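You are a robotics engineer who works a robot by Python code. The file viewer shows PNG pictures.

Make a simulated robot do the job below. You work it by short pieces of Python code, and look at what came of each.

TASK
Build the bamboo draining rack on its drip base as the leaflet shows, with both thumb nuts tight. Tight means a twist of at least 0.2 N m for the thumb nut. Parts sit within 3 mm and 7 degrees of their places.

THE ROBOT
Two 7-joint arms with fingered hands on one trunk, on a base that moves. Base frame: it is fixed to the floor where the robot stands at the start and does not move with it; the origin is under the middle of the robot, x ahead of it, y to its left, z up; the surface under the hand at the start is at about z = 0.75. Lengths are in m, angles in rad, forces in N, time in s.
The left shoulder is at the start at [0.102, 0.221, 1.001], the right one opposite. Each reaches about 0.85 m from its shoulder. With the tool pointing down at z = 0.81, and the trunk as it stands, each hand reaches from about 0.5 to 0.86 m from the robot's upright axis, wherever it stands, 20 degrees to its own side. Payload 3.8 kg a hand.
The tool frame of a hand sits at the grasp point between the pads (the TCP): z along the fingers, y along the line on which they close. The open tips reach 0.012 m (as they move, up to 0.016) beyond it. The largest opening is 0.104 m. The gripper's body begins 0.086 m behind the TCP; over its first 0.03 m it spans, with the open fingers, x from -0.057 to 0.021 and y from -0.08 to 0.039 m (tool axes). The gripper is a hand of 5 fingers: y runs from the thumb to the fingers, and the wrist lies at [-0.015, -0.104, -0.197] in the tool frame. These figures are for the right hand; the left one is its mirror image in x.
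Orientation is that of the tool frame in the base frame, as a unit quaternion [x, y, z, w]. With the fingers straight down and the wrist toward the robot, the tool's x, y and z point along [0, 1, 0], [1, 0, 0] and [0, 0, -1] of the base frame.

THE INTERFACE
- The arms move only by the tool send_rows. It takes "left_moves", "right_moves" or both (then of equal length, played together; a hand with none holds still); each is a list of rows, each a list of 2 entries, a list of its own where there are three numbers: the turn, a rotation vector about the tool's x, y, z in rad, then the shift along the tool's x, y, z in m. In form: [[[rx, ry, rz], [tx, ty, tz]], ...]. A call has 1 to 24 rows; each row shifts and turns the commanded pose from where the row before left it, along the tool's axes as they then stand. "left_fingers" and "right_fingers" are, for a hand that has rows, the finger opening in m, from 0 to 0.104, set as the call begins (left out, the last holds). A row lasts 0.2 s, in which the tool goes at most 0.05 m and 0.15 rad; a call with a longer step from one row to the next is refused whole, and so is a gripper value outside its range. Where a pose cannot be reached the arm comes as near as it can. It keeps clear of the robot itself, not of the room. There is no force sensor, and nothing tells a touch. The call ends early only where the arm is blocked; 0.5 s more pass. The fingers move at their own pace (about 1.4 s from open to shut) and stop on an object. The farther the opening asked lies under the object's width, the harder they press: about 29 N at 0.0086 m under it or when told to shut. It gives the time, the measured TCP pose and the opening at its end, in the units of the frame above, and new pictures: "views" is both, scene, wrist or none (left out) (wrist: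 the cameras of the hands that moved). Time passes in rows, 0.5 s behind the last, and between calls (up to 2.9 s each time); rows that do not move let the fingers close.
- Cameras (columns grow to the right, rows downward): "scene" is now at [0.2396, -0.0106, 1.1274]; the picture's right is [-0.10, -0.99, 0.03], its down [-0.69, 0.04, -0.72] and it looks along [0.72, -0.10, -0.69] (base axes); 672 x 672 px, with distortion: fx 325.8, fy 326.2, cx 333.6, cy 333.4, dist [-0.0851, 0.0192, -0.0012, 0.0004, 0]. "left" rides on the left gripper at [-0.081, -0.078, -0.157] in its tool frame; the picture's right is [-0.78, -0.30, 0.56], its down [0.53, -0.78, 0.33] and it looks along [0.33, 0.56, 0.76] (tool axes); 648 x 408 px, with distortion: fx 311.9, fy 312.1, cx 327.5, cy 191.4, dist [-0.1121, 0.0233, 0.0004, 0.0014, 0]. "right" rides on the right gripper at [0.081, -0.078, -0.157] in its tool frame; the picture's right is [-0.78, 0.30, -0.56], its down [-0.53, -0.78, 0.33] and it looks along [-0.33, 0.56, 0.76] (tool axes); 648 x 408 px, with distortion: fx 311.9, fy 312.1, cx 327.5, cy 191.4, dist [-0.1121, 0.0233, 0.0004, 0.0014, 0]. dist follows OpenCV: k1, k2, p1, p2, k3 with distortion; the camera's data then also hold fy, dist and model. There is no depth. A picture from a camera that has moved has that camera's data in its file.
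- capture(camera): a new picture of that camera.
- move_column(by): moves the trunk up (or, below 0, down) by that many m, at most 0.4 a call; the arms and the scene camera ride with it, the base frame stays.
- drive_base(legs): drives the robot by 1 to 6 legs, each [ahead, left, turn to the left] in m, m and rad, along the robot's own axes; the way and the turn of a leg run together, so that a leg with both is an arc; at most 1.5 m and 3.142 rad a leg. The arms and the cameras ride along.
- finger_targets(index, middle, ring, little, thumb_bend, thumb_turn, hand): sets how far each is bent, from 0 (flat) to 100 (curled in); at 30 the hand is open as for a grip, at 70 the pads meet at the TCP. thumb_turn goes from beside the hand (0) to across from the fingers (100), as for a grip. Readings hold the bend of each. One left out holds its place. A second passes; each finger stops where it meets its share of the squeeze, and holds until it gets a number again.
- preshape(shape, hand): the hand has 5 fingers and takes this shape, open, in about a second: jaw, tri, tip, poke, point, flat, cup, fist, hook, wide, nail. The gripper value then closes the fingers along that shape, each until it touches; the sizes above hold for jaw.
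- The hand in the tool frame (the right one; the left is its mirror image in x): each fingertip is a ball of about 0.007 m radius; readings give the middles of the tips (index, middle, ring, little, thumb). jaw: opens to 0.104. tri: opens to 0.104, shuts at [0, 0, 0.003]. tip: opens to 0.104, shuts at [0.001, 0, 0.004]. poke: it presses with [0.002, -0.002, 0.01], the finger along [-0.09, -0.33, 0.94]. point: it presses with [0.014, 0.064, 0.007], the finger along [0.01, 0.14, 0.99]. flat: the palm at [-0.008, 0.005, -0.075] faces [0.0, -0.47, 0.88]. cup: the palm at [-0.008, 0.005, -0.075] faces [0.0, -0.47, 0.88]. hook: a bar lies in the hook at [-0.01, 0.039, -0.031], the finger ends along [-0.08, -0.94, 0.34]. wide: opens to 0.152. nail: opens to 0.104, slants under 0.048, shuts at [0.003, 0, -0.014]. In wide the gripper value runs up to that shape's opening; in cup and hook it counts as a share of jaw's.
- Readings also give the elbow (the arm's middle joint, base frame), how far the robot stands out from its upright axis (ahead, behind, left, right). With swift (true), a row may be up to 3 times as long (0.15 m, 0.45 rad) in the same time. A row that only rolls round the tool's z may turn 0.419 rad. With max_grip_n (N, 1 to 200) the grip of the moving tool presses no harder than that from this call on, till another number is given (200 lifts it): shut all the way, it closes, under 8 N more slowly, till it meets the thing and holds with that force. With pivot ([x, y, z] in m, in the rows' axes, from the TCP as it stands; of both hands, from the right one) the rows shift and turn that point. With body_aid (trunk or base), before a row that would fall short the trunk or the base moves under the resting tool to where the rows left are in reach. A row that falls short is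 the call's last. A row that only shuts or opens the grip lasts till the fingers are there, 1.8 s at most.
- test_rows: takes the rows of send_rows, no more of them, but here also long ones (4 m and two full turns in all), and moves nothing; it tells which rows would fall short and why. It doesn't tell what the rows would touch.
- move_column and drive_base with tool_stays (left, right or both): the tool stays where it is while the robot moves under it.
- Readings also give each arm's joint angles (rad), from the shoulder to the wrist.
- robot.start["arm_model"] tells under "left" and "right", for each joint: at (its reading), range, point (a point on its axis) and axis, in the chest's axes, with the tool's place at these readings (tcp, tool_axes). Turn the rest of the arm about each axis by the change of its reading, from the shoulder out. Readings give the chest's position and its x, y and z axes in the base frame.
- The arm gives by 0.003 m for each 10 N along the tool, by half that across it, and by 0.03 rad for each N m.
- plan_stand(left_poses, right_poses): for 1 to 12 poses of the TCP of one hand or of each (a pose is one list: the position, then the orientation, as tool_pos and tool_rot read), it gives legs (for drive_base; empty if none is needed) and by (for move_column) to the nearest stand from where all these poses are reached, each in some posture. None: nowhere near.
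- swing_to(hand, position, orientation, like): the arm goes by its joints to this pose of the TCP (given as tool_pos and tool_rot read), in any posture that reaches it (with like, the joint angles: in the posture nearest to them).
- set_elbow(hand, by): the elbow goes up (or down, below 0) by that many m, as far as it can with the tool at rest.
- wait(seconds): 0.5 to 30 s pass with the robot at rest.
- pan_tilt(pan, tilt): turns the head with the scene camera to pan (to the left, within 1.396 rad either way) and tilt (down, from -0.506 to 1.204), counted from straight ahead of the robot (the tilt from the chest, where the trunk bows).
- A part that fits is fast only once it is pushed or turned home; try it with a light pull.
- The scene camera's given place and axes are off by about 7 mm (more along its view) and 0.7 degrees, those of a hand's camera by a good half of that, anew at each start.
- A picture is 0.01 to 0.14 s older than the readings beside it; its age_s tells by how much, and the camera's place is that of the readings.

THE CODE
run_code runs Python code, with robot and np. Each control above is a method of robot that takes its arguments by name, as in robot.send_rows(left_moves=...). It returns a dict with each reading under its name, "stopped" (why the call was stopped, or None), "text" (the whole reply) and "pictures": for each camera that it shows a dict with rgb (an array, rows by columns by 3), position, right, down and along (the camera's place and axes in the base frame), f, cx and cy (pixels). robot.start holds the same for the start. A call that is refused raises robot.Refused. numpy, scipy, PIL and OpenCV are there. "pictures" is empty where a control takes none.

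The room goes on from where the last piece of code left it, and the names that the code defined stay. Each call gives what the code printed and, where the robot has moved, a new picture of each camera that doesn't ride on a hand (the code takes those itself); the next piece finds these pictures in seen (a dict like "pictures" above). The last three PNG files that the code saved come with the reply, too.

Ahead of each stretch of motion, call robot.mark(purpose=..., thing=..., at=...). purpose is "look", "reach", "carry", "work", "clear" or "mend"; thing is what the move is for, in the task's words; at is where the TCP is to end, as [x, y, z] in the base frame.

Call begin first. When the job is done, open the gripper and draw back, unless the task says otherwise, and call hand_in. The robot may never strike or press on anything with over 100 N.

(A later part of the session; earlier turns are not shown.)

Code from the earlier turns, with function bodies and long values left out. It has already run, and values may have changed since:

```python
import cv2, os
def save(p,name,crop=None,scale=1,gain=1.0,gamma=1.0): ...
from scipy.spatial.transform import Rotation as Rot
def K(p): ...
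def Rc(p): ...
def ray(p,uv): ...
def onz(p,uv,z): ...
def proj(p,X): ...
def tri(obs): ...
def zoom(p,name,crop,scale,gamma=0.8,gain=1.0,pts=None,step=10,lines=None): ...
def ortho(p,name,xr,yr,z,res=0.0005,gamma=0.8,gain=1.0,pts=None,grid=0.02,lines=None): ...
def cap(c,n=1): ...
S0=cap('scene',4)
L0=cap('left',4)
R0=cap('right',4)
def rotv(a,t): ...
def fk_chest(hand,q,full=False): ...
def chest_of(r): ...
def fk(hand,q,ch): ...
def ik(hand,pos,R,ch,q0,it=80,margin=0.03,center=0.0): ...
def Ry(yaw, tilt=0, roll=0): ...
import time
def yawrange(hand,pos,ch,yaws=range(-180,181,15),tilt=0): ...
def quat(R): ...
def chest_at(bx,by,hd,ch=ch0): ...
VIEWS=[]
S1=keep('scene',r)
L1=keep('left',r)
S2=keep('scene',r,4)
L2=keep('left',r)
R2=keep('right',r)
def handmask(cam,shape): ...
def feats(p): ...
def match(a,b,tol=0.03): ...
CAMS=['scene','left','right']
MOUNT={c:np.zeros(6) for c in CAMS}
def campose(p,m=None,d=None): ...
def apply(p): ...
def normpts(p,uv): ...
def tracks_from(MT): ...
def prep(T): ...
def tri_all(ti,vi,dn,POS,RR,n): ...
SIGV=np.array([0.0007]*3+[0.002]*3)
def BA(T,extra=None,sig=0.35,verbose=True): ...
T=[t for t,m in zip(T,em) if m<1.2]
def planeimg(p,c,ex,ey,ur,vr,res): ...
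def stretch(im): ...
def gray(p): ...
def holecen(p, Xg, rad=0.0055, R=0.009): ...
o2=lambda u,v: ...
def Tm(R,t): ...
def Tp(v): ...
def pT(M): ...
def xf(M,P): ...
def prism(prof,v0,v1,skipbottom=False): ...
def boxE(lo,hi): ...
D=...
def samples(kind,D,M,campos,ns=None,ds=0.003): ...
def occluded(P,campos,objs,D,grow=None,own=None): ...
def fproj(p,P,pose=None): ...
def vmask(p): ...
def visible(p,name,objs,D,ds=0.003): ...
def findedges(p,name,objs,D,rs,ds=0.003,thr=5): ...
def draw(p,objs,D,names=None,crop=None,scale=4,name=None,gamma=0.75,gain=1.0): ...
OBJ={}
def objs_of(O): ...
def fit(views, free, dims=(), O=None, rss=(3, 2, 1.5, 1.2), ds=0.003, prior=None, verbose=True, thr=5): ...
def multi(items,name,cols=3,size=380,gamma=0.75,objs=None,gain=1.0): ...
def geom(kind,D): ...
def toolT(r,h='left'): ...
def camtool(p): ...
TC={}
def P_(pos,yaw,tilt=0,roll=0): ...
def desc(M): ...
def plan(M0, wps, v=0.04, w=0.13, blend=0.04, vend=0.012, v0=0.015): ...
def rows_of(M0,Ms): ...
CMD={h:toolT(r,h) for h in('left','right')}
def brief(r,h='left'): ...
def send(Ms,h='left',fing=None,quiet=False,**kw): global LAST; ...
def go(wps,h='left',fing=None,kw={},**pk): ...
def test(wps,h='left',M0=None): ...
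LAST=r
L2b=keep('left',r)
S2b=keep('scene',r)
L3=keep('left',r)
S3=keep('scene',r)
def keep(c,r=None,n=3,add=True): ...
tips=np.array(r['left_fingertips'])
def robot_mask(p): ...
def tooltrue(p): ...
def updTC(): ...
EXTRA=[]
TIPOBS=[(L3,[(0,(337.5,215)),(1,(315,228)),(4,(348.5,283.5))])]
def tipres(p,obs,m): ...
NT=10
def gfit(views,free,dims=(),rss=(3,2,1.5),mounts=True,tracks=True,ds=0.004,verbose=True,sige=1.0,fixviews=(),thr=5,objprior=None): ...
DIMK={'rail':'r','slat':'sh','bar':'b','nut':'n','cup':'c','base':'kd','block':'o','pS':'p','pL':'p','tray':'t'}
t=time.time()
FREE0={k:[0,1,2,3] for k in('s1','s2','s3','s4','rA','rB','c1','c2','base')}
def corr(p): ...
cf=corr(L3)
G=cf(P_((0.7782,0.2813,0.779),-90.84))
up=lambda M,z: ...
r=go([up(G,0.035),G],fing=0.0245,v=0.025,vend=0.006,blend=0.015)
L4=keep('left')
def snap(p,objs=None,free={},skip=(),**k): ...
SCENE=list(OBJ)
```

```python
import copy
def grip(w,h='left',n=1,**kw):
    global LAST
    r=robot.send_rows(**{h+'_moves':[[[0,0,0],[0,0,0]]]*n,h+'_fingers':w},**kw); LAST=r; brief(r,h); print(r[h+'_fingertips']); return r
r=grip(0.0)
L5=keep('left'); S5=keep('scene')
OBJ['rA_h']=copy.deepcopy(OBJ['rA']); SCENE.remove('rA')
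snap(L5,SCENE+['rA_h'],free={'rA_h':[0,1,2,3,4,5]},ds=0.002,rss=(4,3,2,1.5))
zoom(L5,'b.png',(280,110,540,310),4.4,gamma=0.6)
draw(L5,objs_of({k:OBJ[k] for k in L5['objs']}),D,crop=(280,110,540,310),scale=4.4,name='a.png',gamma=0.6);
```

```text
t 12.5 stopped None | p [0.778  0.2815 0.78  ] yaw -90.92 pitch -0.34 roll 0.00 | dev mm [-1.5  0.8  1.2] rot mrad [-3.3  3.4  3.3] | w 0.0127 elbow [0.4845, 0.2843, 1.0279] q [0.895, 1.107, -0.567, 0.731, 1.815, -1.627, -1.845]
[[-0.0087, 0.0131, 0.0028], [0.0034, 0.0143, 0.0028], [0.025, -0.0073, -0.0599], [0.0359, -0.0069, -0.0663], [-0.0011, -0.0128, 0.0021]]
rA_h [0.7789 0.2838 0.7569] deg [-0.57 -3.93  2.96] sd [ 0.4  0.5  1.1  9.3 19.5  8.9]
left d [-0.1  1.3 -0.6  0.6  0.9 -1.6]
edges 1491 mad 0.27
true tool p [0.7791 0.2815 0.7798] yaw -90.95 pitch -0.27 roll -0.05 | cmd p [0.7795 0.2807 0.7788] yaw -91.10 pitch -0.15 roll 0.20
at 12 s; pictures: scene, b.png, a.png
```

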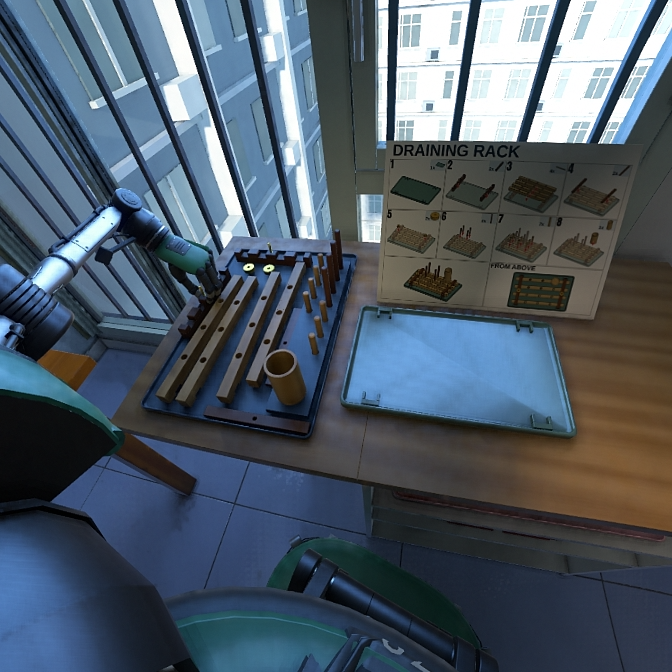

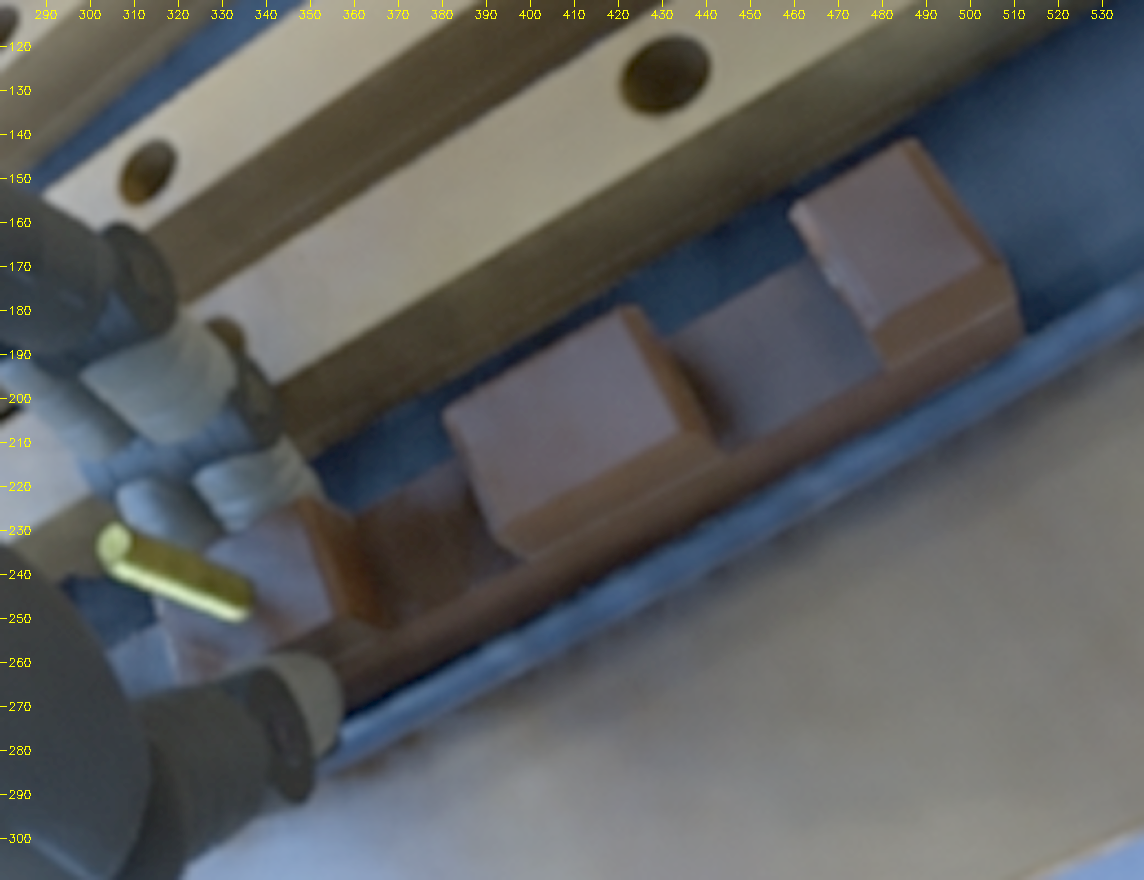

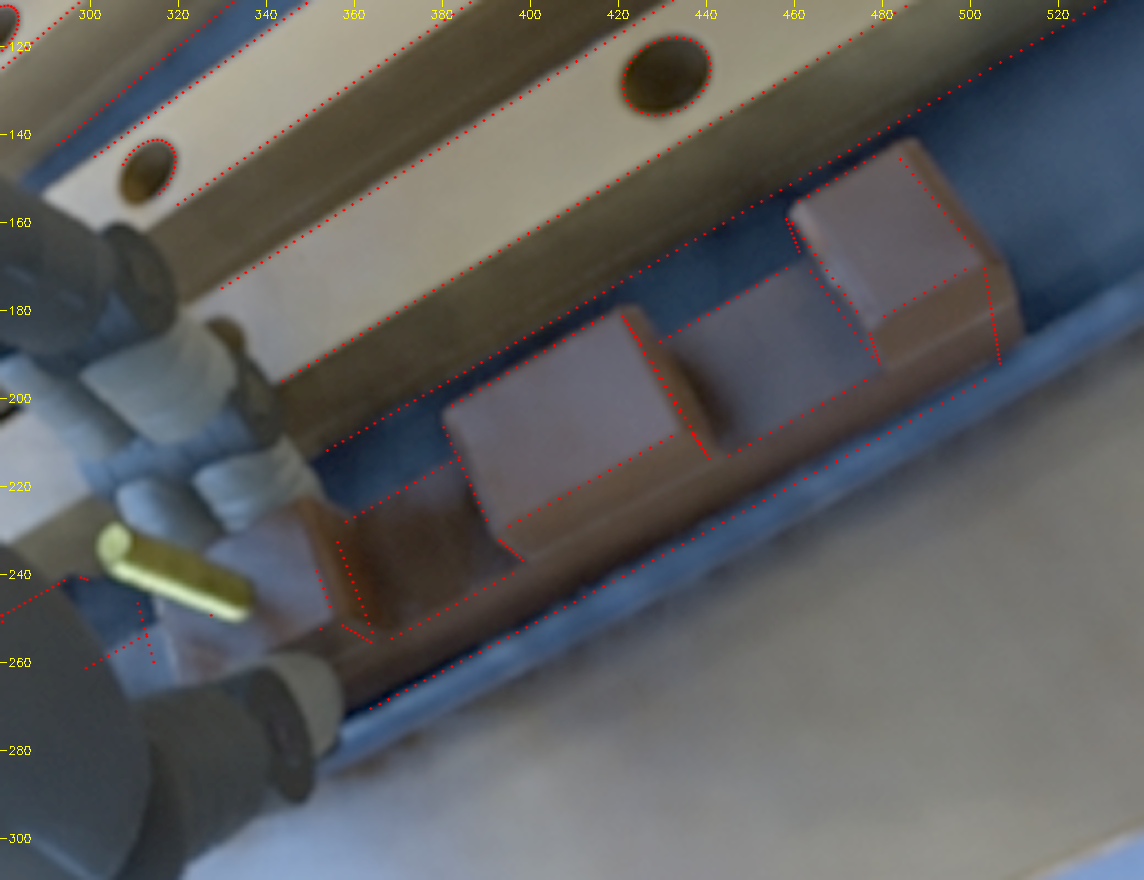

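```python
_geom1=geom
def geom(kind,D):
    if kind=='rail':
        L,W,H,P,N,Dp,c_=[D[k] for k in('rL','rW','rH','rP','rN','rD','rC')]
        pr=[(-L/2,0),(L/2,0),(L/2,H-c_),(L/2-c_,H)]; xs=[L/2]
        for c in (1.5*P,.5*P,-.5*P,-1.5*P): pr+=[(c+N/2+c_,H),(c+N/2,H-c_),(c+N/2,H-Dp),(c-N/2,H-Dp),(c-N/2,H-c_),(c-N/2-c_,H)]; xs+=[c+N/2,c-N/2]
        pr+=[(-L/2+c_,H),(-L/2,H-c_)]; xs+=[-L/2]; E=prism(pr,-W/2,W/2)
        B=[((-L/2,-W/2,0),(L/2,W/2,H-Dp))]+[((xs[i+1],-W/2,0),(xs[i],W/2,H-c_)) for i in range(0,10,2)]+[((xs[i+1]+c_,-W/2,0),(xs[i]-c_,W/2,H)) for i in range(0,10,2)]
        E.append(('S',(0,0,H+0.002),(0,0,D['rS']-0.002),D['rR'])); E.append(('C',(0,0,D['rS']),D['rR']*0.9)); C=[((0,0),D['rR'],H,D['rS'])]
        return E,B,C
    return _geom1(kind,D)
D.update(rC=0.002,rN=0.0206,rL=0.197,rS=0.056,rR=0.0025,rW=0.018,rH=0.030,rD=0.012,rP=0.048)
OBJ['rA'][1][2]=0.754
gfit([S0,S1,S2,L0,L1,R0,L2,R2,S3,L3,L4],FREE0,['rL','rW','rH','rN','rD','rC','rS','rR','rP'],rss=(3,2,1.5,1.2),ds=0.003)
OBJ['rA_h']=copy.deepcopy(OBJ['rA']); OBJ['rA_h'][1][1]+=0.001
snap(L5,SCENE+['rA_h'],free={'rA_h':[0,1,2,3,4,5]},ds=0.002,rss=(5,4,3,2,1.5),objprior=[0.002]*3+[0.03]*3)
draw(L4,objs_of({k:OBJ[k] for k in L4['objs']}),D,crop=(280,110,540,310),scale=4.4,name='b.png',gamma=0.6);
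draw(L5,objs_of({k:OBJ[k] for k in L5['objs']}),D,crop=(280,110,540,310),scale=4.4,name='a.png',gamma=0.6);
```

```text
scene [13.2  1.5 -1.3 -5.3 -6.2  9.5] +- [0.5 0.6 0.7 0.6 0.9 0.9]
left [-2.5 -0.2  6.5 -3.7 -2.6 -6.7] +- [0.5 0.4 0.8 1.1 1.  1.2]
right [-2.4  2.9  1.7 -5.8 -1.4  3.3] +- [0.8 0.8 0.9 1.5 1.3 1.4]
s1 [0.6946 0.2464 0.7546] deg [-3.68  0.    0.  ] sd [0.5 0.4 0.8 1.1]
s2 [0.6935 0.2061 0.7544] deg [-2.83  0.    0.  ] sd [0.4 0.4 0.8 1.1]
s3 [0.7123 0.1457 0.7542] deg [0.89 0.   0.  ] sd [0.4 0.4 0.8 1.1]
s4 [0.7502 0.1007 0.7542] deg [-0.8  0.   0. ] sd [0.4 0.4 0.8 1.1]
rA [0.7771 0.28   0.7547] deg [-0.74  0.    0.  ] sd [0.5 0.4 0.9 1.6]
rB [0.9338 0.1774 0.7546] deg [87.08  0.    0.  ] sd [0.6 0.5 0.9 2.8]
c1 [0.6863 0.0718 0.7588] deg [-0.77  0.    0.  ] sd [0.5 0.4 0.8 1.8]
c2 [0.5298 0.0789 0.7566] deg [89.36  0.    0.  ] sd [0.4 0.4 0.9 1.5]
base [ 0.6848 -0.234   0.7596] deg [-1.37  0.    0.  ] sd [0.5 0.4 0.8 1.1]
n1 [0.895  0.2264 0.7532] deg [0. 0. 0.] sd [1.1 0.7 1.1]
n2 [0.894  0.1745 0.7531] deg [0. 0. 0.] sd [1.1 0.6 1.1]
cup [0.5817 0.0281 0.7732] deg [0. 0. 0.] sd [0.4 0.4 0.8]
{'rL': 0.1947, 'rW': 0.018, 'rH': 0.0296, 'rN': 0.0222, 'rD': 0.0122, 'rC': 0.0004, 'rS': 0.0565, 'rR': 0.0026, 'rP': 0.0479}
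scene d [-0.1 -0.   0.2  0.  -0.1 -0.2]
left d [ 0.1 -1.1  0.5 -0.9  0.1 -0.2]
left d [-0.3  1.2  0.3 -2.  -0.3 -0.3]
edges 25558 mad 0.15
rA_h [0.7764 0.2817 0.7546] deg [-2.8   0.02  2.26] sd [0.3 0.3 0.5 4.9 8.8 8.2]
left d [ 0.1  0.6 -0.8  0.4  1.2 -1.7]
edges 1542 mad 0.26
true tool p [0.7785 0.2811 0.7801] yaw -90.95 pitch -0.25 roll -0.06 | cmd p [0.7795 0.2807 0.7788] yaw -91.10 pitch -0.15 roll 0.20
at 12 s; pictures: b.png, a.png
```

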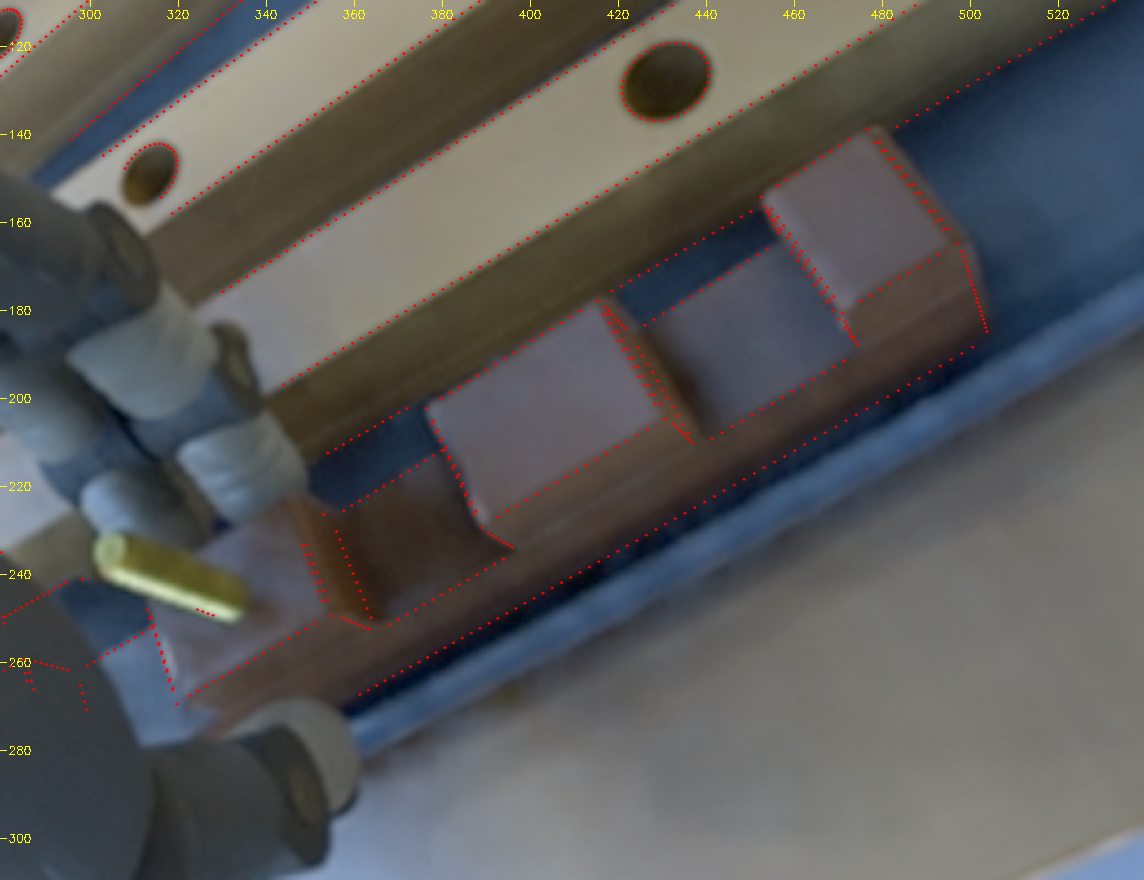

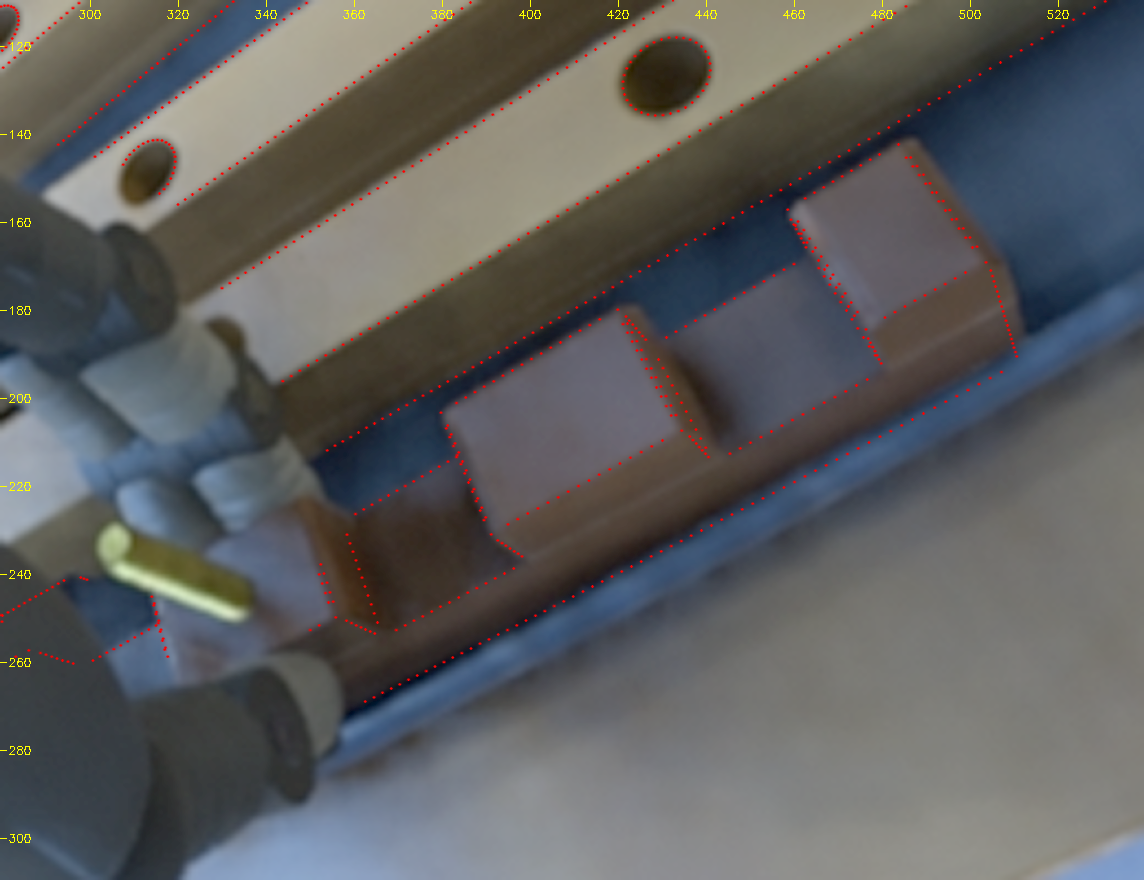

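```python
D.update(rC=0.0016,rN=0.0206,rL=0.1975,rS=0.0565,rR=0.0026,rW=0.018,rH=0.030,rD=0.012,rP=0.048)
gfit([L3,L4,L5],{'rA':[0,1,2,3],'rA_h':[0,1,2,3,4,5]},['rL','rW','rH','rN','rD','rC','rS'],rss=(1.5,1.5,1.2,1.2),ds=0.0015,mounts=False,tracks=False,thr=3)
draw(L5,objs_of({k:OBJ[k] for k in L5['objs']}),D,crop=(280,110,540,310),scale=4.4,name='a.png',gamma=0.6);
H=np.linalg.inv(tooltrue(L5))@Tp(OBJ['rA_h'][1])
Bm=Tp(OBJ['base'][1]); seatR=Bm@Tp([0,-0.13,0,0]); seatL=Bm@Tp([0,0.13,0,0])
Gt=seatR@np.linalg.inv(H); print(desc(Gt))
```

```text
rA [0.7768 0.28   0.7546] deg [-0.74  0.    0.  ] sd [0.1 0.1 0.5 1.5]
rA_h [0.7755 0.2819 0.7551] deg [-3.    0.31  1.58] sd [0.2 0.3 0.6 4.3 7.9 9.1]
{'rL': 0.196, 'rW': 0.0176, 'rH': 0.0303, 'rN': 0.0206, 'rD': 0.0121, 'rC': 0.0018, 'rS': 0.0568}
left d [-0.  -1.   0.6 -0.5  0.8 -0.1]
left d [-0.4  1.2  0.6 -1.4  0.2 -0. ]
left d [ 0.   0.6 -0.8  0.5  1.4 -1.5]
edges 7479 mad 0.21
p [ 0.6846 -0.3641  0.7846] yaw -89.34 pitch -1.84 roll 0.18
at 12 s; pictures: a.png
```

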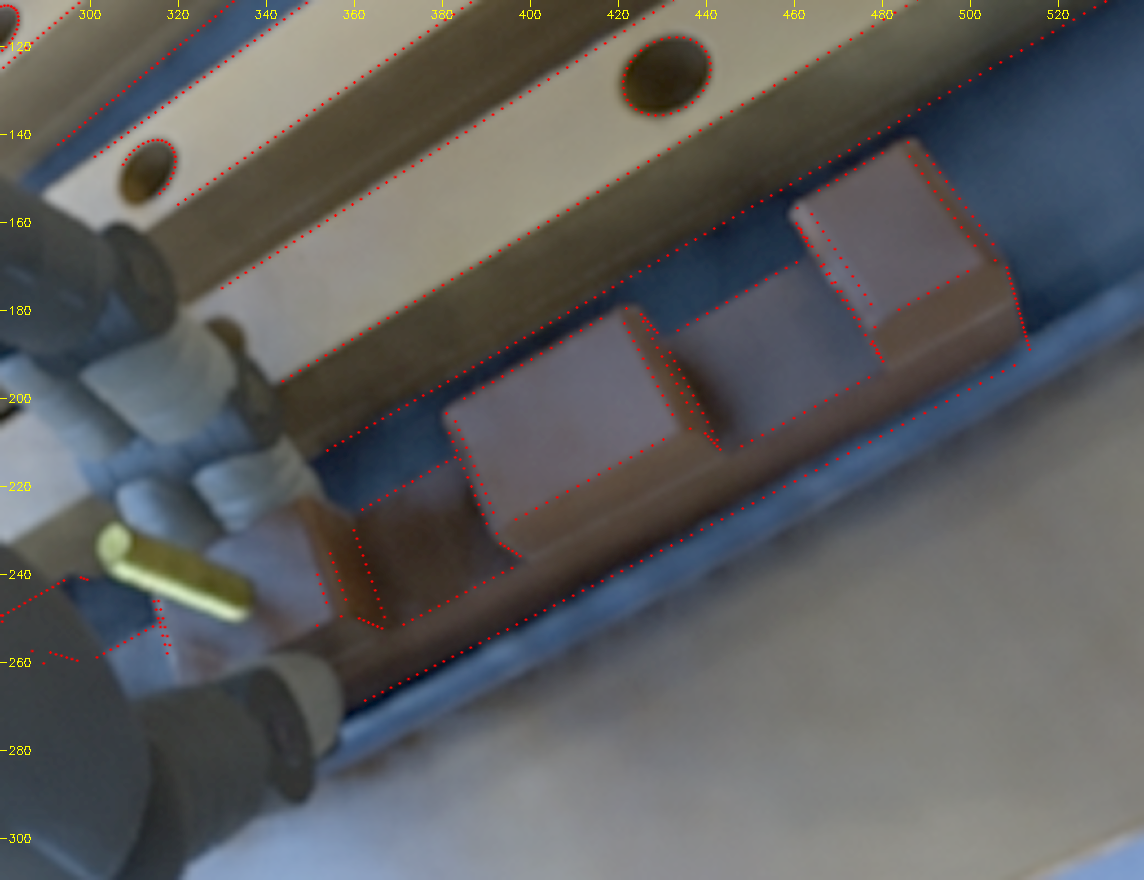

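```python
def robot_depth(p):
    h,w=p['rgb'].shape[:2]; m=np.full((h,w),9.,np.float32); r=p['r']; cs=[]
    def capsule(a,b,ra,rb):
        for s in np.linspace(0,1,14):
            q=a+(b-a)*s; d=q-p['position']; z=d@p['along']
            if z<0.04 or np.linalg.norm(d)/z>2.2: continue
            u=fproj(p,q[None])[0]; rr=ra+(rb-ra)*s; cs.append((z,u,rr*p['f']/z*(np.linalg.norm(d)/z)**0.5))
    for hd in('left','right'):
        M=tooltrue(p) if p['cam']==hd else toolT(r,hd); sx=1 if hd=='left' else -1
        tips=np.array(r[hd+'_fingertips']); W=lambda v:xf(M,np.array(v,float))
        for i in range(4):
            kn=np.array([sx*(-0.011+0.019*i),0.022,-0.078]); t=tips[i]; L=np.linalg.norm(t-kn); mid=kn+(t-kn)*0.55
            out=np.cross(t-kn,[-1,0,0]); out/=np.linalg.norm(out); out=out if out[1]+out[2]>0 else -out
            mid=mid+out*np.sqrt(max(0.047**2-(L/2)**2,0))*0.9
            capsule(W(kn),W(mid),0.014,0.013); capsule(W(mid),W(t),0.013,0.009); capsule(W(kn),W(t),0.011,0.008)
        t=tips[4]; b=np.array([sx*0.002,-0.045,-0.1]); mid=0.5*(b+t)+np.array([0,-0.008,0])
        capsule(W(b),W(mid),0.024,0.017); capsule(W(mid),W(t),0.015,0.009)
        if p['cam']!=hd:
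            capsule(W([sx*0.017,0.01,-0.085]),W([sx*0.015,-0.104,-0.197]),0.045,0.055)
            capsule(W([sx*0.015,-0.104,-0.197]),np.array(r[hd+'_elbow']),0.05,0.07)
            capsule(W([-sx*0.081,-0.078,-0.157]),W([-sx*0.081,-0.095,-0.18]),0.03,0.03)
    for z,u,rr in sorted(cs,key=lambda c:-c[0]): cv2.circle(m,(int(u[0]),int(u[1])),int(rr)+1,float(z),-1)
    if p['cam']!='scene':
        poly=np.array([(0,255),(50,255),(140,165),(225,122),(255,125),(262,200),(215,320),(140,408),(0,408)])
        if p['cam']=='right': poly=np.c_[655-poly[:,0],poly[:,1]]
        cv2.fillPoly(m,[poly.astype(np.int32)],0.0)
    return m
def visible(p,name,objs,D,ds=0.003):
    kind,M=objs[name]; P,Tn,ns=samples(kind,D,M,p['position'],ds=ds); uv=fproj(p,P); h,w=p['rgb'].shape[:2]; z=(P-p['position'])@p['along']
    ok=(uv[:,0]>4)&(uv[:,0]<w-5)&(uv[:,1]>4)&(uv[:,1]<h-5)&(z>0.03)
    if 'depth' not in p: p['depth']=robot_depth(p)
    if ok.any(): ok[ok]=p['depth'][uv[ok,1].astype(int),uv[ok,0].astype(int)]>z[ok]+0.006
    if ok.any(): ok[ok]=~occluded(P[ok],p['position'],objs,D,own=name)
    return P,Tn,ns,uv,ok
D.update(rL=0.196,rW=0.0178,rH=0.030,rN=0.0206,rD=0.012,rC=0.0018)
robot.mark(purpose='carry',thing='cross rail',at=Gt[:3,3].tolist())
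C0=CMD['left']
r=go([up(C0,0.07),P_((0.73,0.17,0.94),-91),P_((0.69,-0.05,0.94),-90),Tm(Gt[:3,:3],Gt[:3,3]+[0,0.06,0.12]),up(Gt,0.035)],v0=0.008,blend=0.04)
L6=keep('left'); S6=keep('scene'); R6=keep('right')
OBJ['rA_h2']=['rail',pT(tooltrue(L6)@H)]
for p in(L6,S6,R6): p['objs']=SCENE+['rA_h2']
def show(p,name,crop=None,scale=None,names=None,gamma=0.65):
    if crop is None and names is None: crop=(0,0,p['rgb'].shape[1],p['rgb'].shape[0])
    draw(p,objs_of({k:OBJ[k] for k in p['objs']}),D,names=names,crop=crop,scale=scale,name=name,gamma=gamma)
show(L6,'a.png');show(S6,'b.png',names=['rA_h2']);show(R6,'c.png',names=['rA_h2'])
```

```text
["left joints allow a turn about the tool's z of: [0.873, -2.443]"]
t 17.6 stopped None | p [ 0.6847 -0.3644  0.8203] yaw -89.31 pitch -1.72 roll -0.01 | dev mm [ 0.1 -0.3  0.7] rot mrad [2.1 3.4 0.4] | w 0.0108 elbow [0.5532, 0.0349, 0.9736] q [1.164, 0.23, -1.047, 1.335, 1.178, -1.119, -0.405]
at 18 s; pictures: scene, a.png, b.png, c.png
```

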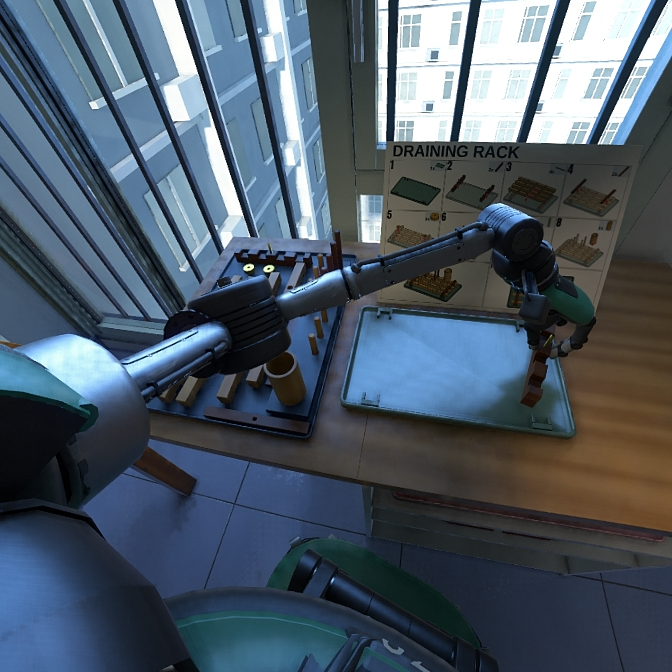

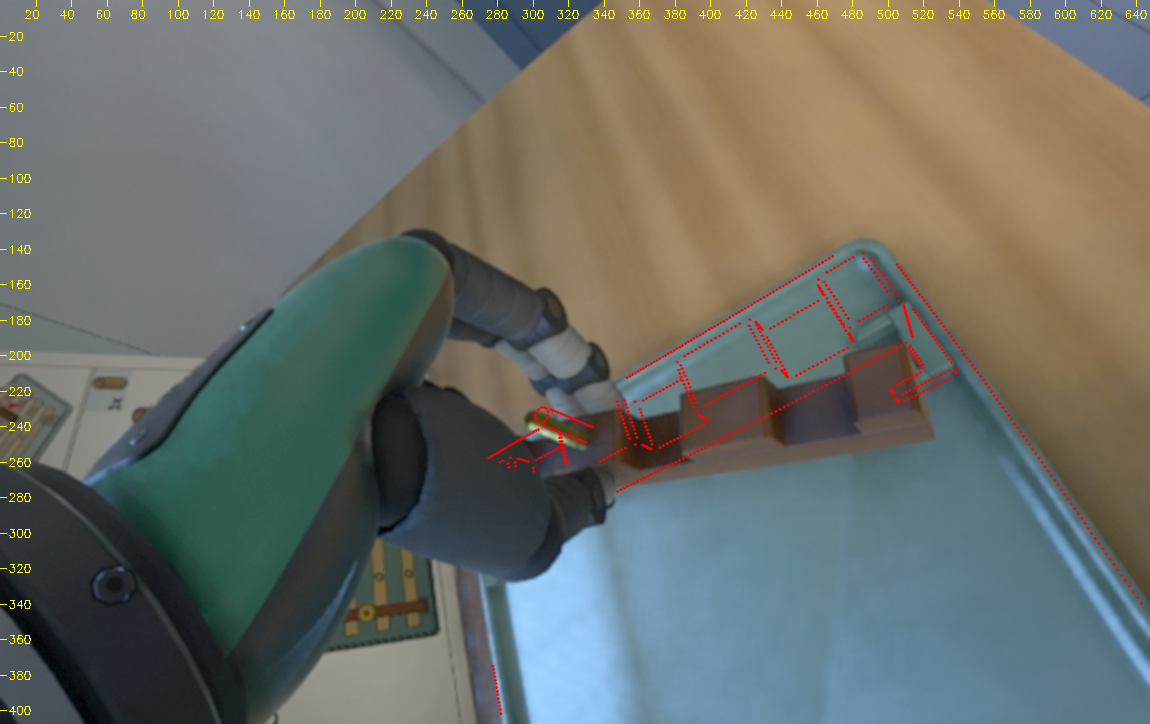

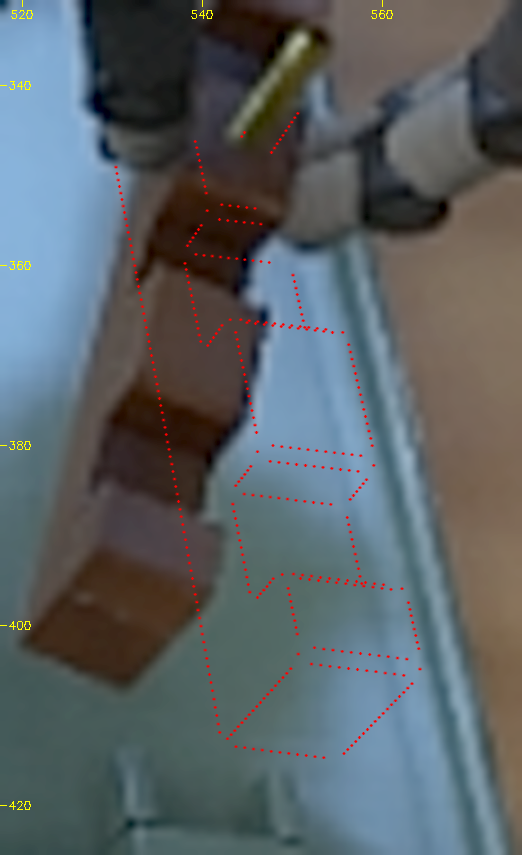

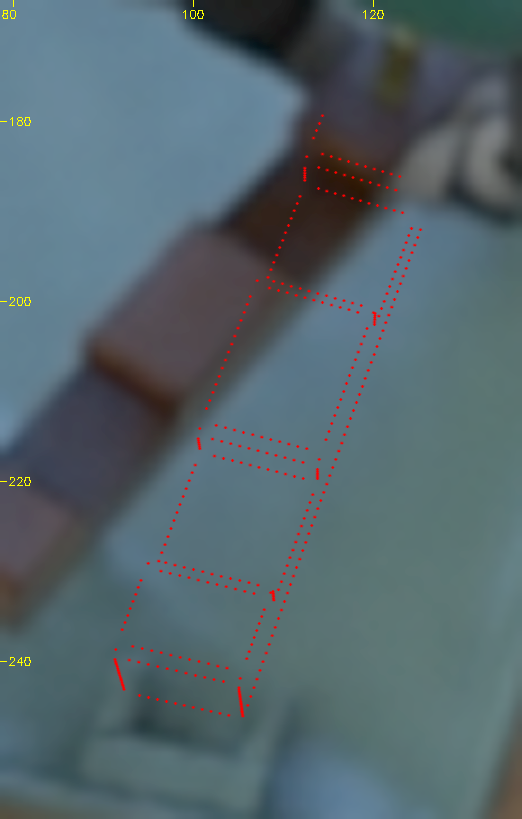

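```python
print(LAST['left_fingertips'],LAST['left_bend'])
def coarse(views,name,grids,O=OBJ):
    # brute-force search for a start pose by edge strength
    import itertools
    for p in views:
        if 'gm' not in p:
            f=cv2.GaussianBlur(p['rgb'].astype(np.float32),(0,0),1.0); gx=cv2.Sobel(f,-1,1,0)/8; gy=cv2.Sobel(f,-1,0,1)/8; p['gm']=(gx,gy)
    v0=np.r_[O[name][1],np.zeros(6-len(O[name][1]))]; M0=Tp(v0); dat=[]
    for p in views:
        ob=objs_of({k:O[k] for k in p['objs']}); P,Tn,ns,uv,ok=visible(p,name,ob,D,0.004); Mi=np.linalg.inv(M0); dat.append((p,xf(Mi,P[ok]),Tn[ok]@M0[:3,:3]))
    best=(-1,None); ks=list(grids)
    for vals in itertools.product(*[grids[k] for k in ks]):
        v=v0.copy(); v[ks]+=vals; M=Tp(v); s=0
        for p,P,Tn in dat:
            if not len(P): continue
            Pw=xf(M,P); uv=fproj(p,Pw); t=fproj(p,Pw+1e-4*Tn@M[:3,:3].T)-uv; t/=np.linalg.norm(t,axis=1)[:,None]+1e-12
            h,w=p['rgb'].shape[:2]; u=np.clip(uv[:,0].round().astype(int),0,w-1); vv=np.clip(uv[:,1].round().astype(int),0,h-1)
            g=np.linalg.norm(-t[:,1:]*p['gm'][0][vv,u]+t[:,:1]*p['gm'][1][vv,u],axis=1); s+=np.minimum(g,8).sum()
        if s>best[0]: best=(s,v)
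    O[name][1]=best[1]; return best[1]
OBJ['rA_h2'][1][3]-=np.radians(20)
t=time.time()
print(coarse([L6,S6,R6],'rA_h2',{0:[-.002,0,.002],1:[-.002,0,.002],2:[-.002,0,.002],3:np.radians(np.arange(-6,6.1,1.5)),4:np.radians(np.arange(-6,6.1,2)),5:np.radians([-4,0,4])}),time.time()-t)
gfit([L6,S6,R6],{'rA_h2':[0,1,2,3,4,5]},mounts=False,tracks=False,ds=0.002,thr=3)
show(L6,'a.png',crop=(260,130,560,330));show(S6,'b.png',crop=(490,290,610,440))
```

```text
[[-0.0086, 0.0108, 0.003], [0.0031, 0.0154, 0.0044], [0.0239, -0.004, -0.0661], [0.0371, -0.0054, -0.0715], [0.0078, -0.0123, 0.001]] [69.0, 63.0, 100.0, 100.0, 65.0, 100.0]
[ 0.6839 -0.3624  0.795  -0.3448  0.0715  0.0722] 2.1337625980377197
rA_h2 [ 0.6845 -0.3623  0.7953] deg [-19.42   2.99   2.44] sd [0.2 0.2 0.4 2.3 4.9 4.2]
left d [ 0.2  0.4 -0.8  2.8 -0.3  1.8]
scene d [-0.1 -0.1 -0.1 -0.  -0.  -0.4]
right d [ 0.1 -0.4  0.6  1.6  0.8  0.5]
edges 2892 mad 0.23
at 18 s; pictures: a.png, b.png
```

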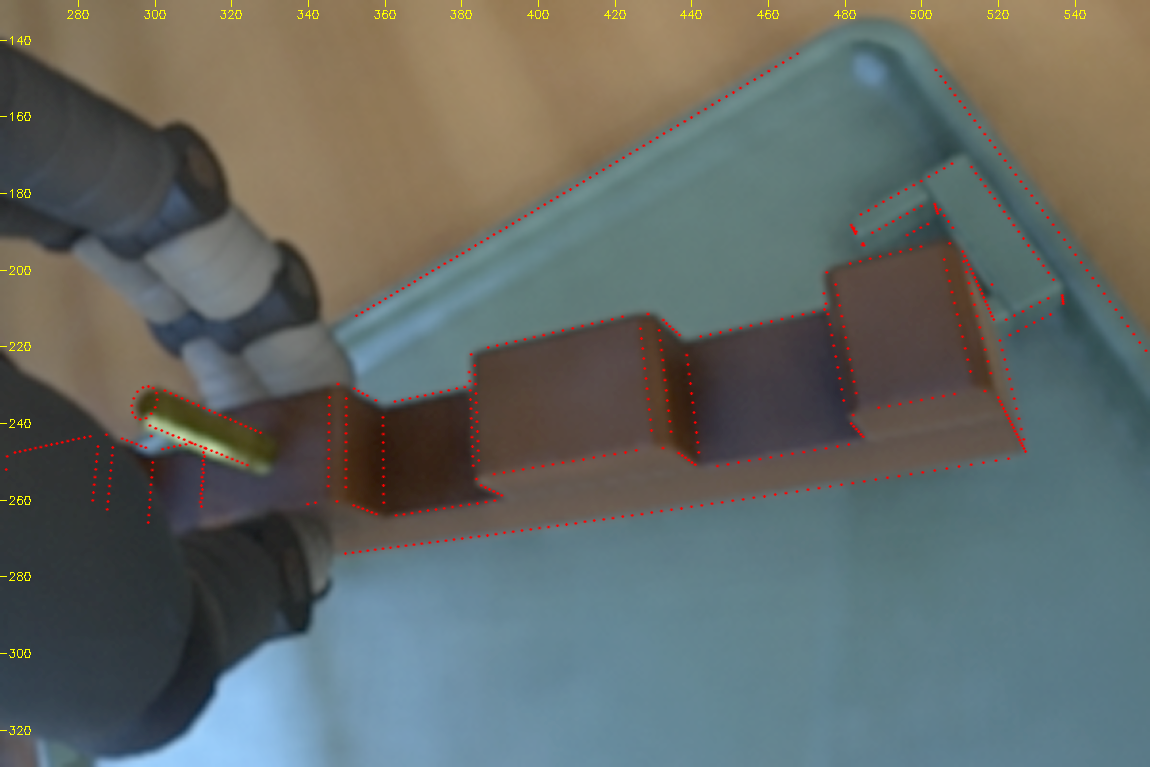

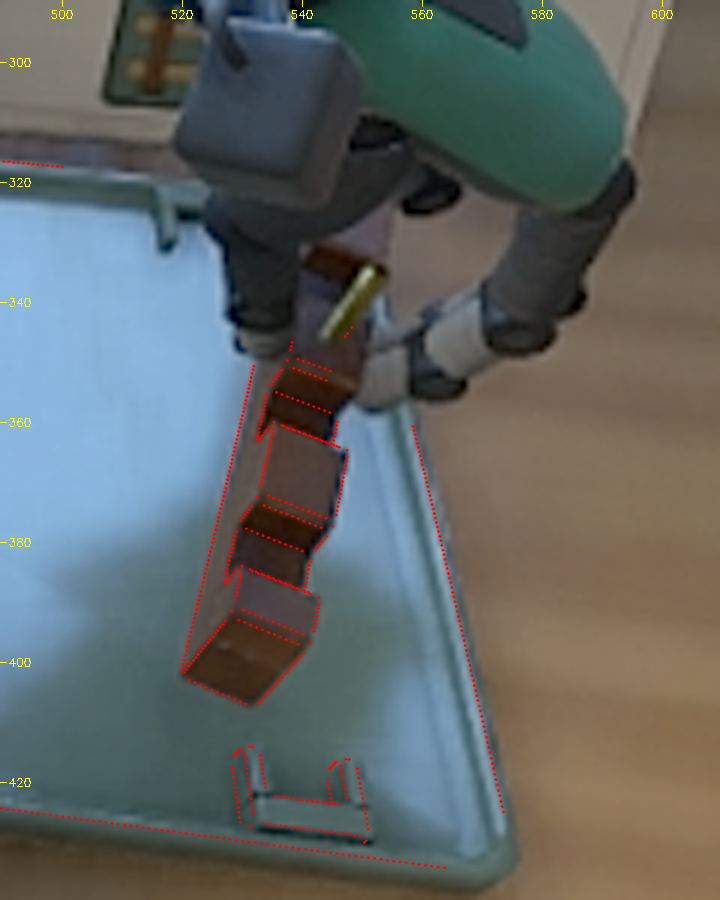

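```python
def cmd_for(p,held,target):
    # commanded pose that brings the held part (measured in view p) to target
    Mt=tooltrue(p); Hh=np.linalg.inv(Mt)@Tp(OBJ[held][1]); return corr(p)(target@np.linalg.inv(Hh)),Hh
def offs(name,target):
    d=np.linalg.inv(target)@Tp(OBJ[name][1]); v=pT(d); print('  off (u,v,w) mm',np.round(v[:3]*1000,2),'yaw,pitch,roll deg',np.round(np.degrees(v[3:]),2)); return v
cnt=[0]
def measure(kind,Hh,cams=('left','scene','right'),target=None,grids=None,free={},hand='left',dof=[0,1,2,3,4,5],rss=(4,3,2,1.5,1.2),**k):
    cnt[0]+=1; nm='h%d'%cnt[0]; ps=[keep(c,add=False) for c in cams]; EXTRA.extend(ps)
    OBJ[nm]=[kind,pT(tooltrue(ps[0])@Hh)]
    for p in ps: p['objs']=SCENE+[nm]
    if grids: coarse(ps,nm,grids)
    fr={nm:dof}; fr.update(free)
    gfit(ps,fr,mounts=False,tracks=False,ds=0.002,thr=3,rss=rss,**k)
    print('  tool true',desc(tooltrue(ps[0])),'| in hand',np.round(pT(np.linalg.inv(tooltrue(ps[0]))@Tp(OBJ[nm][1]))*[1000,1000,1000,57.3,57.3,57.3],1))
    if target is not None: offs(nm,target)
    return nm,ps
C,H=cmd_for(L6,'rA_h2',up(seatR,0.013)); print(desc(C))
r=go(C,v=0.02,w=0.09,vend=0.005); print(r['left_fingertips'])
nm,ps=measure('rail',H,target=seatR,grids={3:np.radians(np.arange(-6,6.1,1)),4:np.radians(np.arange(-3,3.1,1))})
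show(ps[0],'a.png',crop=(260,130,560,330));show(ps[1],'b.png',crop=(490,290,610,440));show(ps[2],'c.png',crop=(60,110,190,270))
```

```text
p [ 0.681  -0.3645  0.797 ] yaw -71.35 pitch -5.18 roll 2.15
["left joints allow a turn about the tool's z of: [1.396, -2.269]"]
t 19.1 stopped None | p [ 0.682  -0.3649  0.7967] yaw -71.19 pitch -5.11 roll 2.06 | dev mm [ 1.  -0.4 -0.3] rot mrad [0.6 1.8 2.7] | w 0.0108 elbow [0.5435, 0.0613, 0.9504] q [1.07, 0.295, -1.101, 1.515, 0.826, -0.998, 0.068]
[[-0.0095, 0.013, 0.003], [0.0061, 0.0125, 0.0042], [0.0239, -0.004, -0.0661], [0.0371, -0.0054, -0.0715], [-0.0006, -0.0132, 0.0024]]
h1 [ 0.6827 -0.3691  0.7707] deg [ 3.8  -2.8  -4.35] sd [ 0.3  0.5  0.7  4.9  9.9 10.4]
left d [-0.3  1.   0.8 -0.3 -0.2  0.6]
scene d [-0.1  0.1 -0.   0.1 -0.2  0. ]
right d [ 0.  -0.5  0.2  1.4  0.4  0.8]
edges 2402 mad 0.22
  tool true p [ 0.6826 -0.3653  0.7977] yaw -71.32 pitch -5.12 roll 2.12 | in hand [  -2.2    1.1   27.2   15.1   -0.6 -180. ]
  off (u,v,w) mm [ 1.13 -5.04 11.04] yaw,pitch,roll deg [ 5.17 -2.8  -4.35]
at 19 s; pictures: scene, a.png, b.png, c.png
```

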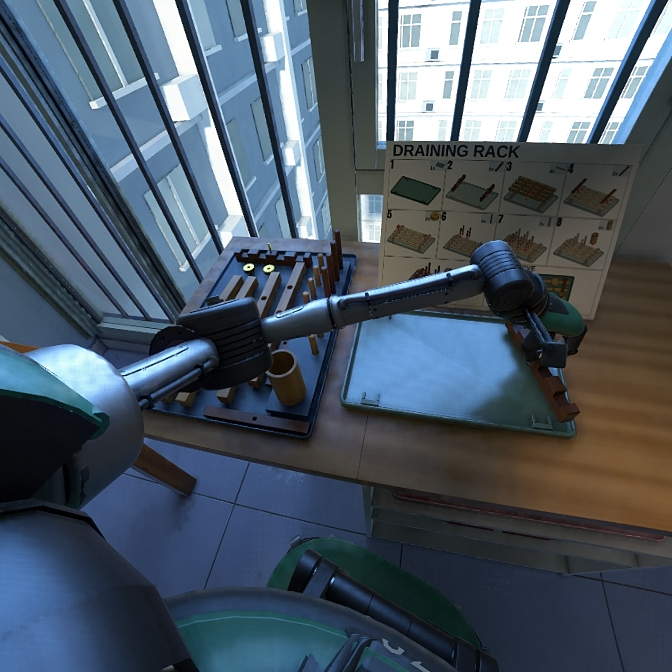

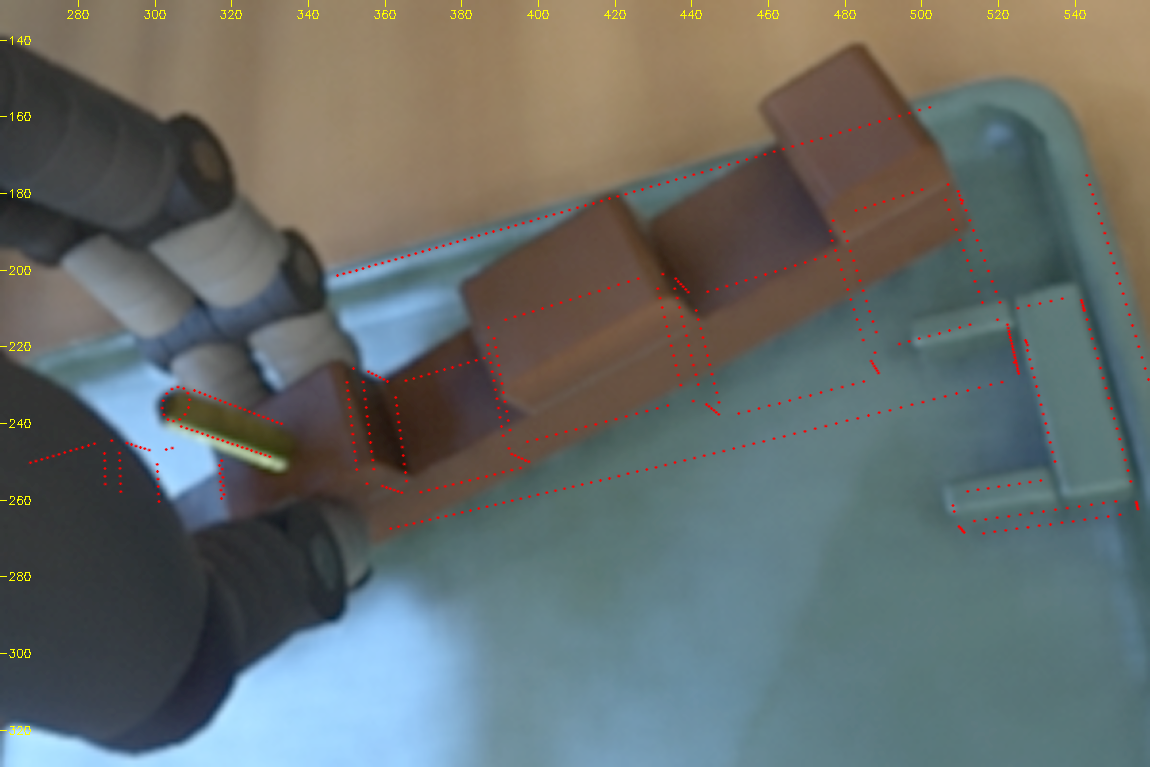

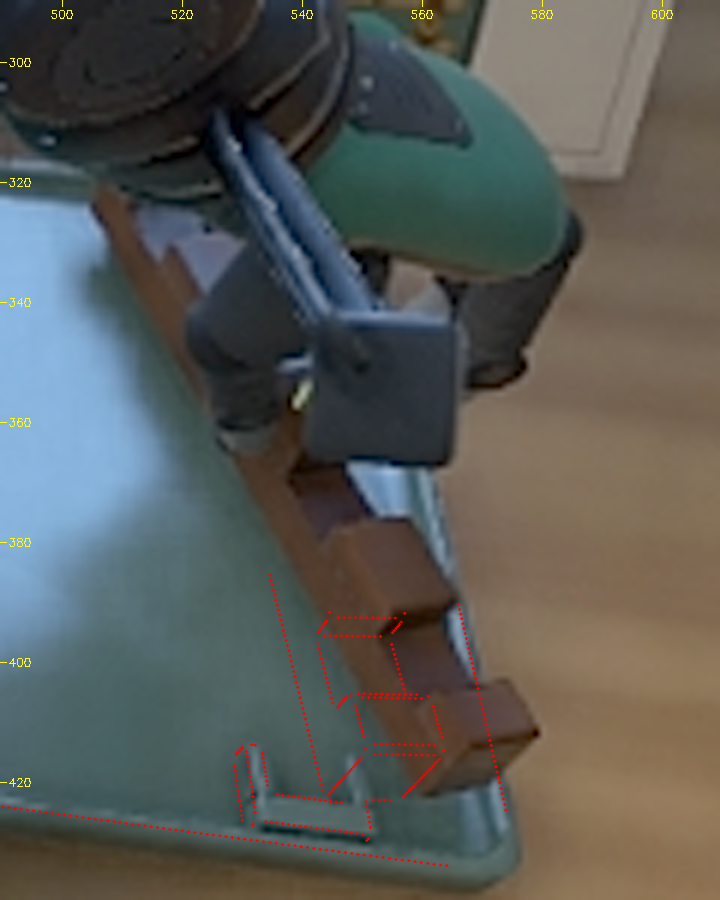

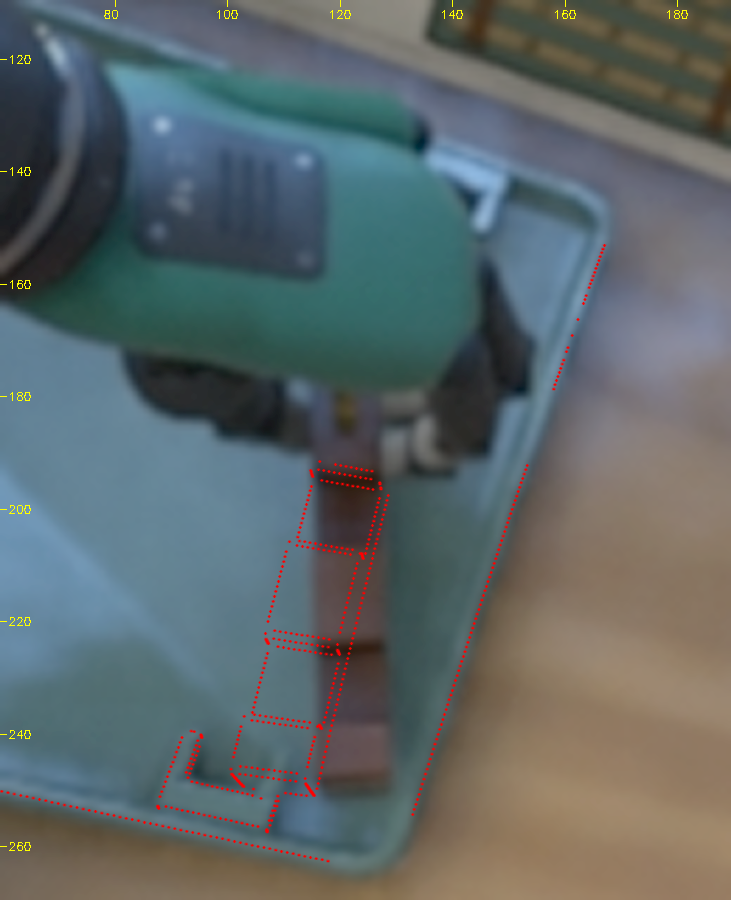

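```python
H0=np.linalg.inv(tooltrue(L5))@Tp(OBJ['rA_h'][1])
OBJ[nm][1]=pT(tooltrue(ps[0])@H0)
coarse(ps,nm,{2:[-.002,0,.002],3:np.radians(np.arange(-4,4.1,1)),4:np.radians(np.arange(-4,4.1,1))})
gfit(ps,{nm:[0,1,2,3,4,5]},mounts=False,tracks=False,ds=0.002,thr=3); offs(nm,seatR)
def inhand(p,nm): return np.round(pT(np.linalg.inv(tooltrue(p))@Tp(OBJ[nm][1]))*[1000,1000,1000,57.3,57.3,57.3],1)
print(inhand(L5,'rA_h'),inhand(L6,'rA_h2'),inhand(ps[0],nm))
show(ps[0],'a.png',crop=(260,130,560,330))
print(LAST['text'])
```

```text
h1 [ 0.6809 -0.3666  0.7722] deg [17.16 -0.73 -2.77] sd [0.2 0.3 0.5 3.5 5.5 5.6]
left d [-0.   1.   0.5  0.  -0.7  0.8]
scene d [-0.1  0.1  0.2  0.1 -0.4 -0. ]
right d [ 0.2 -0.6  0.3  2.   0.7  0.5]
edges 2895 mad 0.23
  off (u,v,w) mm [-0.66 -2.62 12.59] yaw,pitch,roll deg [18.53 -0.73 -2.77]
[  -3.    -0.9   25.     2.    -0.2 -178.2] [  -0.2   -2.1   24.9   19.9   -3.7 -175.9] [  -2.7   -1.4   25.5    1.6   -1.6 -177.7]
time: 19.1
left_tool_pos: [0.682, -0.3649, 0.7967]
left_tool_rot: [0.985, 0.164, 0.025, 0.041]
left_grip_width: 0.0108
left_shape: tri
left_bend: [66.0, 65.0, 100.0, 100.0, 65.0, 100.0]
left_fingertips: [[-0.0095, 0.013, 0.003], [0.0061, 0.0125, 0.0042], [0.0239, -0.004, -0.0661], [0.0371, -0.0054, -0.0715], [-0.0006, -0.0132, 0.0024]]
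left_joint angles: [1.07, 0.295, -1.101, 1.515, 0.826, -0.998, 0.068]
left_elbow: [0.5435, 0.0613, 0.9504]
right_tool_pos: [0.5471, -0.5135, 1.1739]
right_tool_rot: [0.804, 0.595, 0.0, -0.001]
right_grip_width: 0.1037
right_shape: jaw
right_bend: [30.0, 30.0, 30.0, 30.0, 30.0, 97.0]
right_fingertips: [[0.0063, 0.0583, 0.0032], [-0.011, 0.0593, 0.0034], [-0.0282, 0.0594, 0.0003], [-0.0434, 0.0571, -0.0187], [0.0, -0.06, 0.0018]]
right_joint angles: [0.145, 2.162, 0.552, 1.955, 1.934, -1.227, 0.665]
right_elbow: [0.1315, -0.5812, 1.2944]
left joints allow a turn about the tool's z of: [1.396, -2.269]
trunk travel left (down, up): [-0.2, 0.256]
robot x, y, heading: [0.1797, -0.1164, -0.293]
stands out: [0.607, 0.349, 0.355, 0.535]
chest position: [0.2, -0.1253, 1.1266]
chest axes: [[0.9421, -0.288, -0.172], [0.2923, 0.9563, 0.0001], [0.1645, -0.0503, 0.9851]]
head pan, tilt: [0.499, 0.721]
at 19 s; pictures: a.png
```

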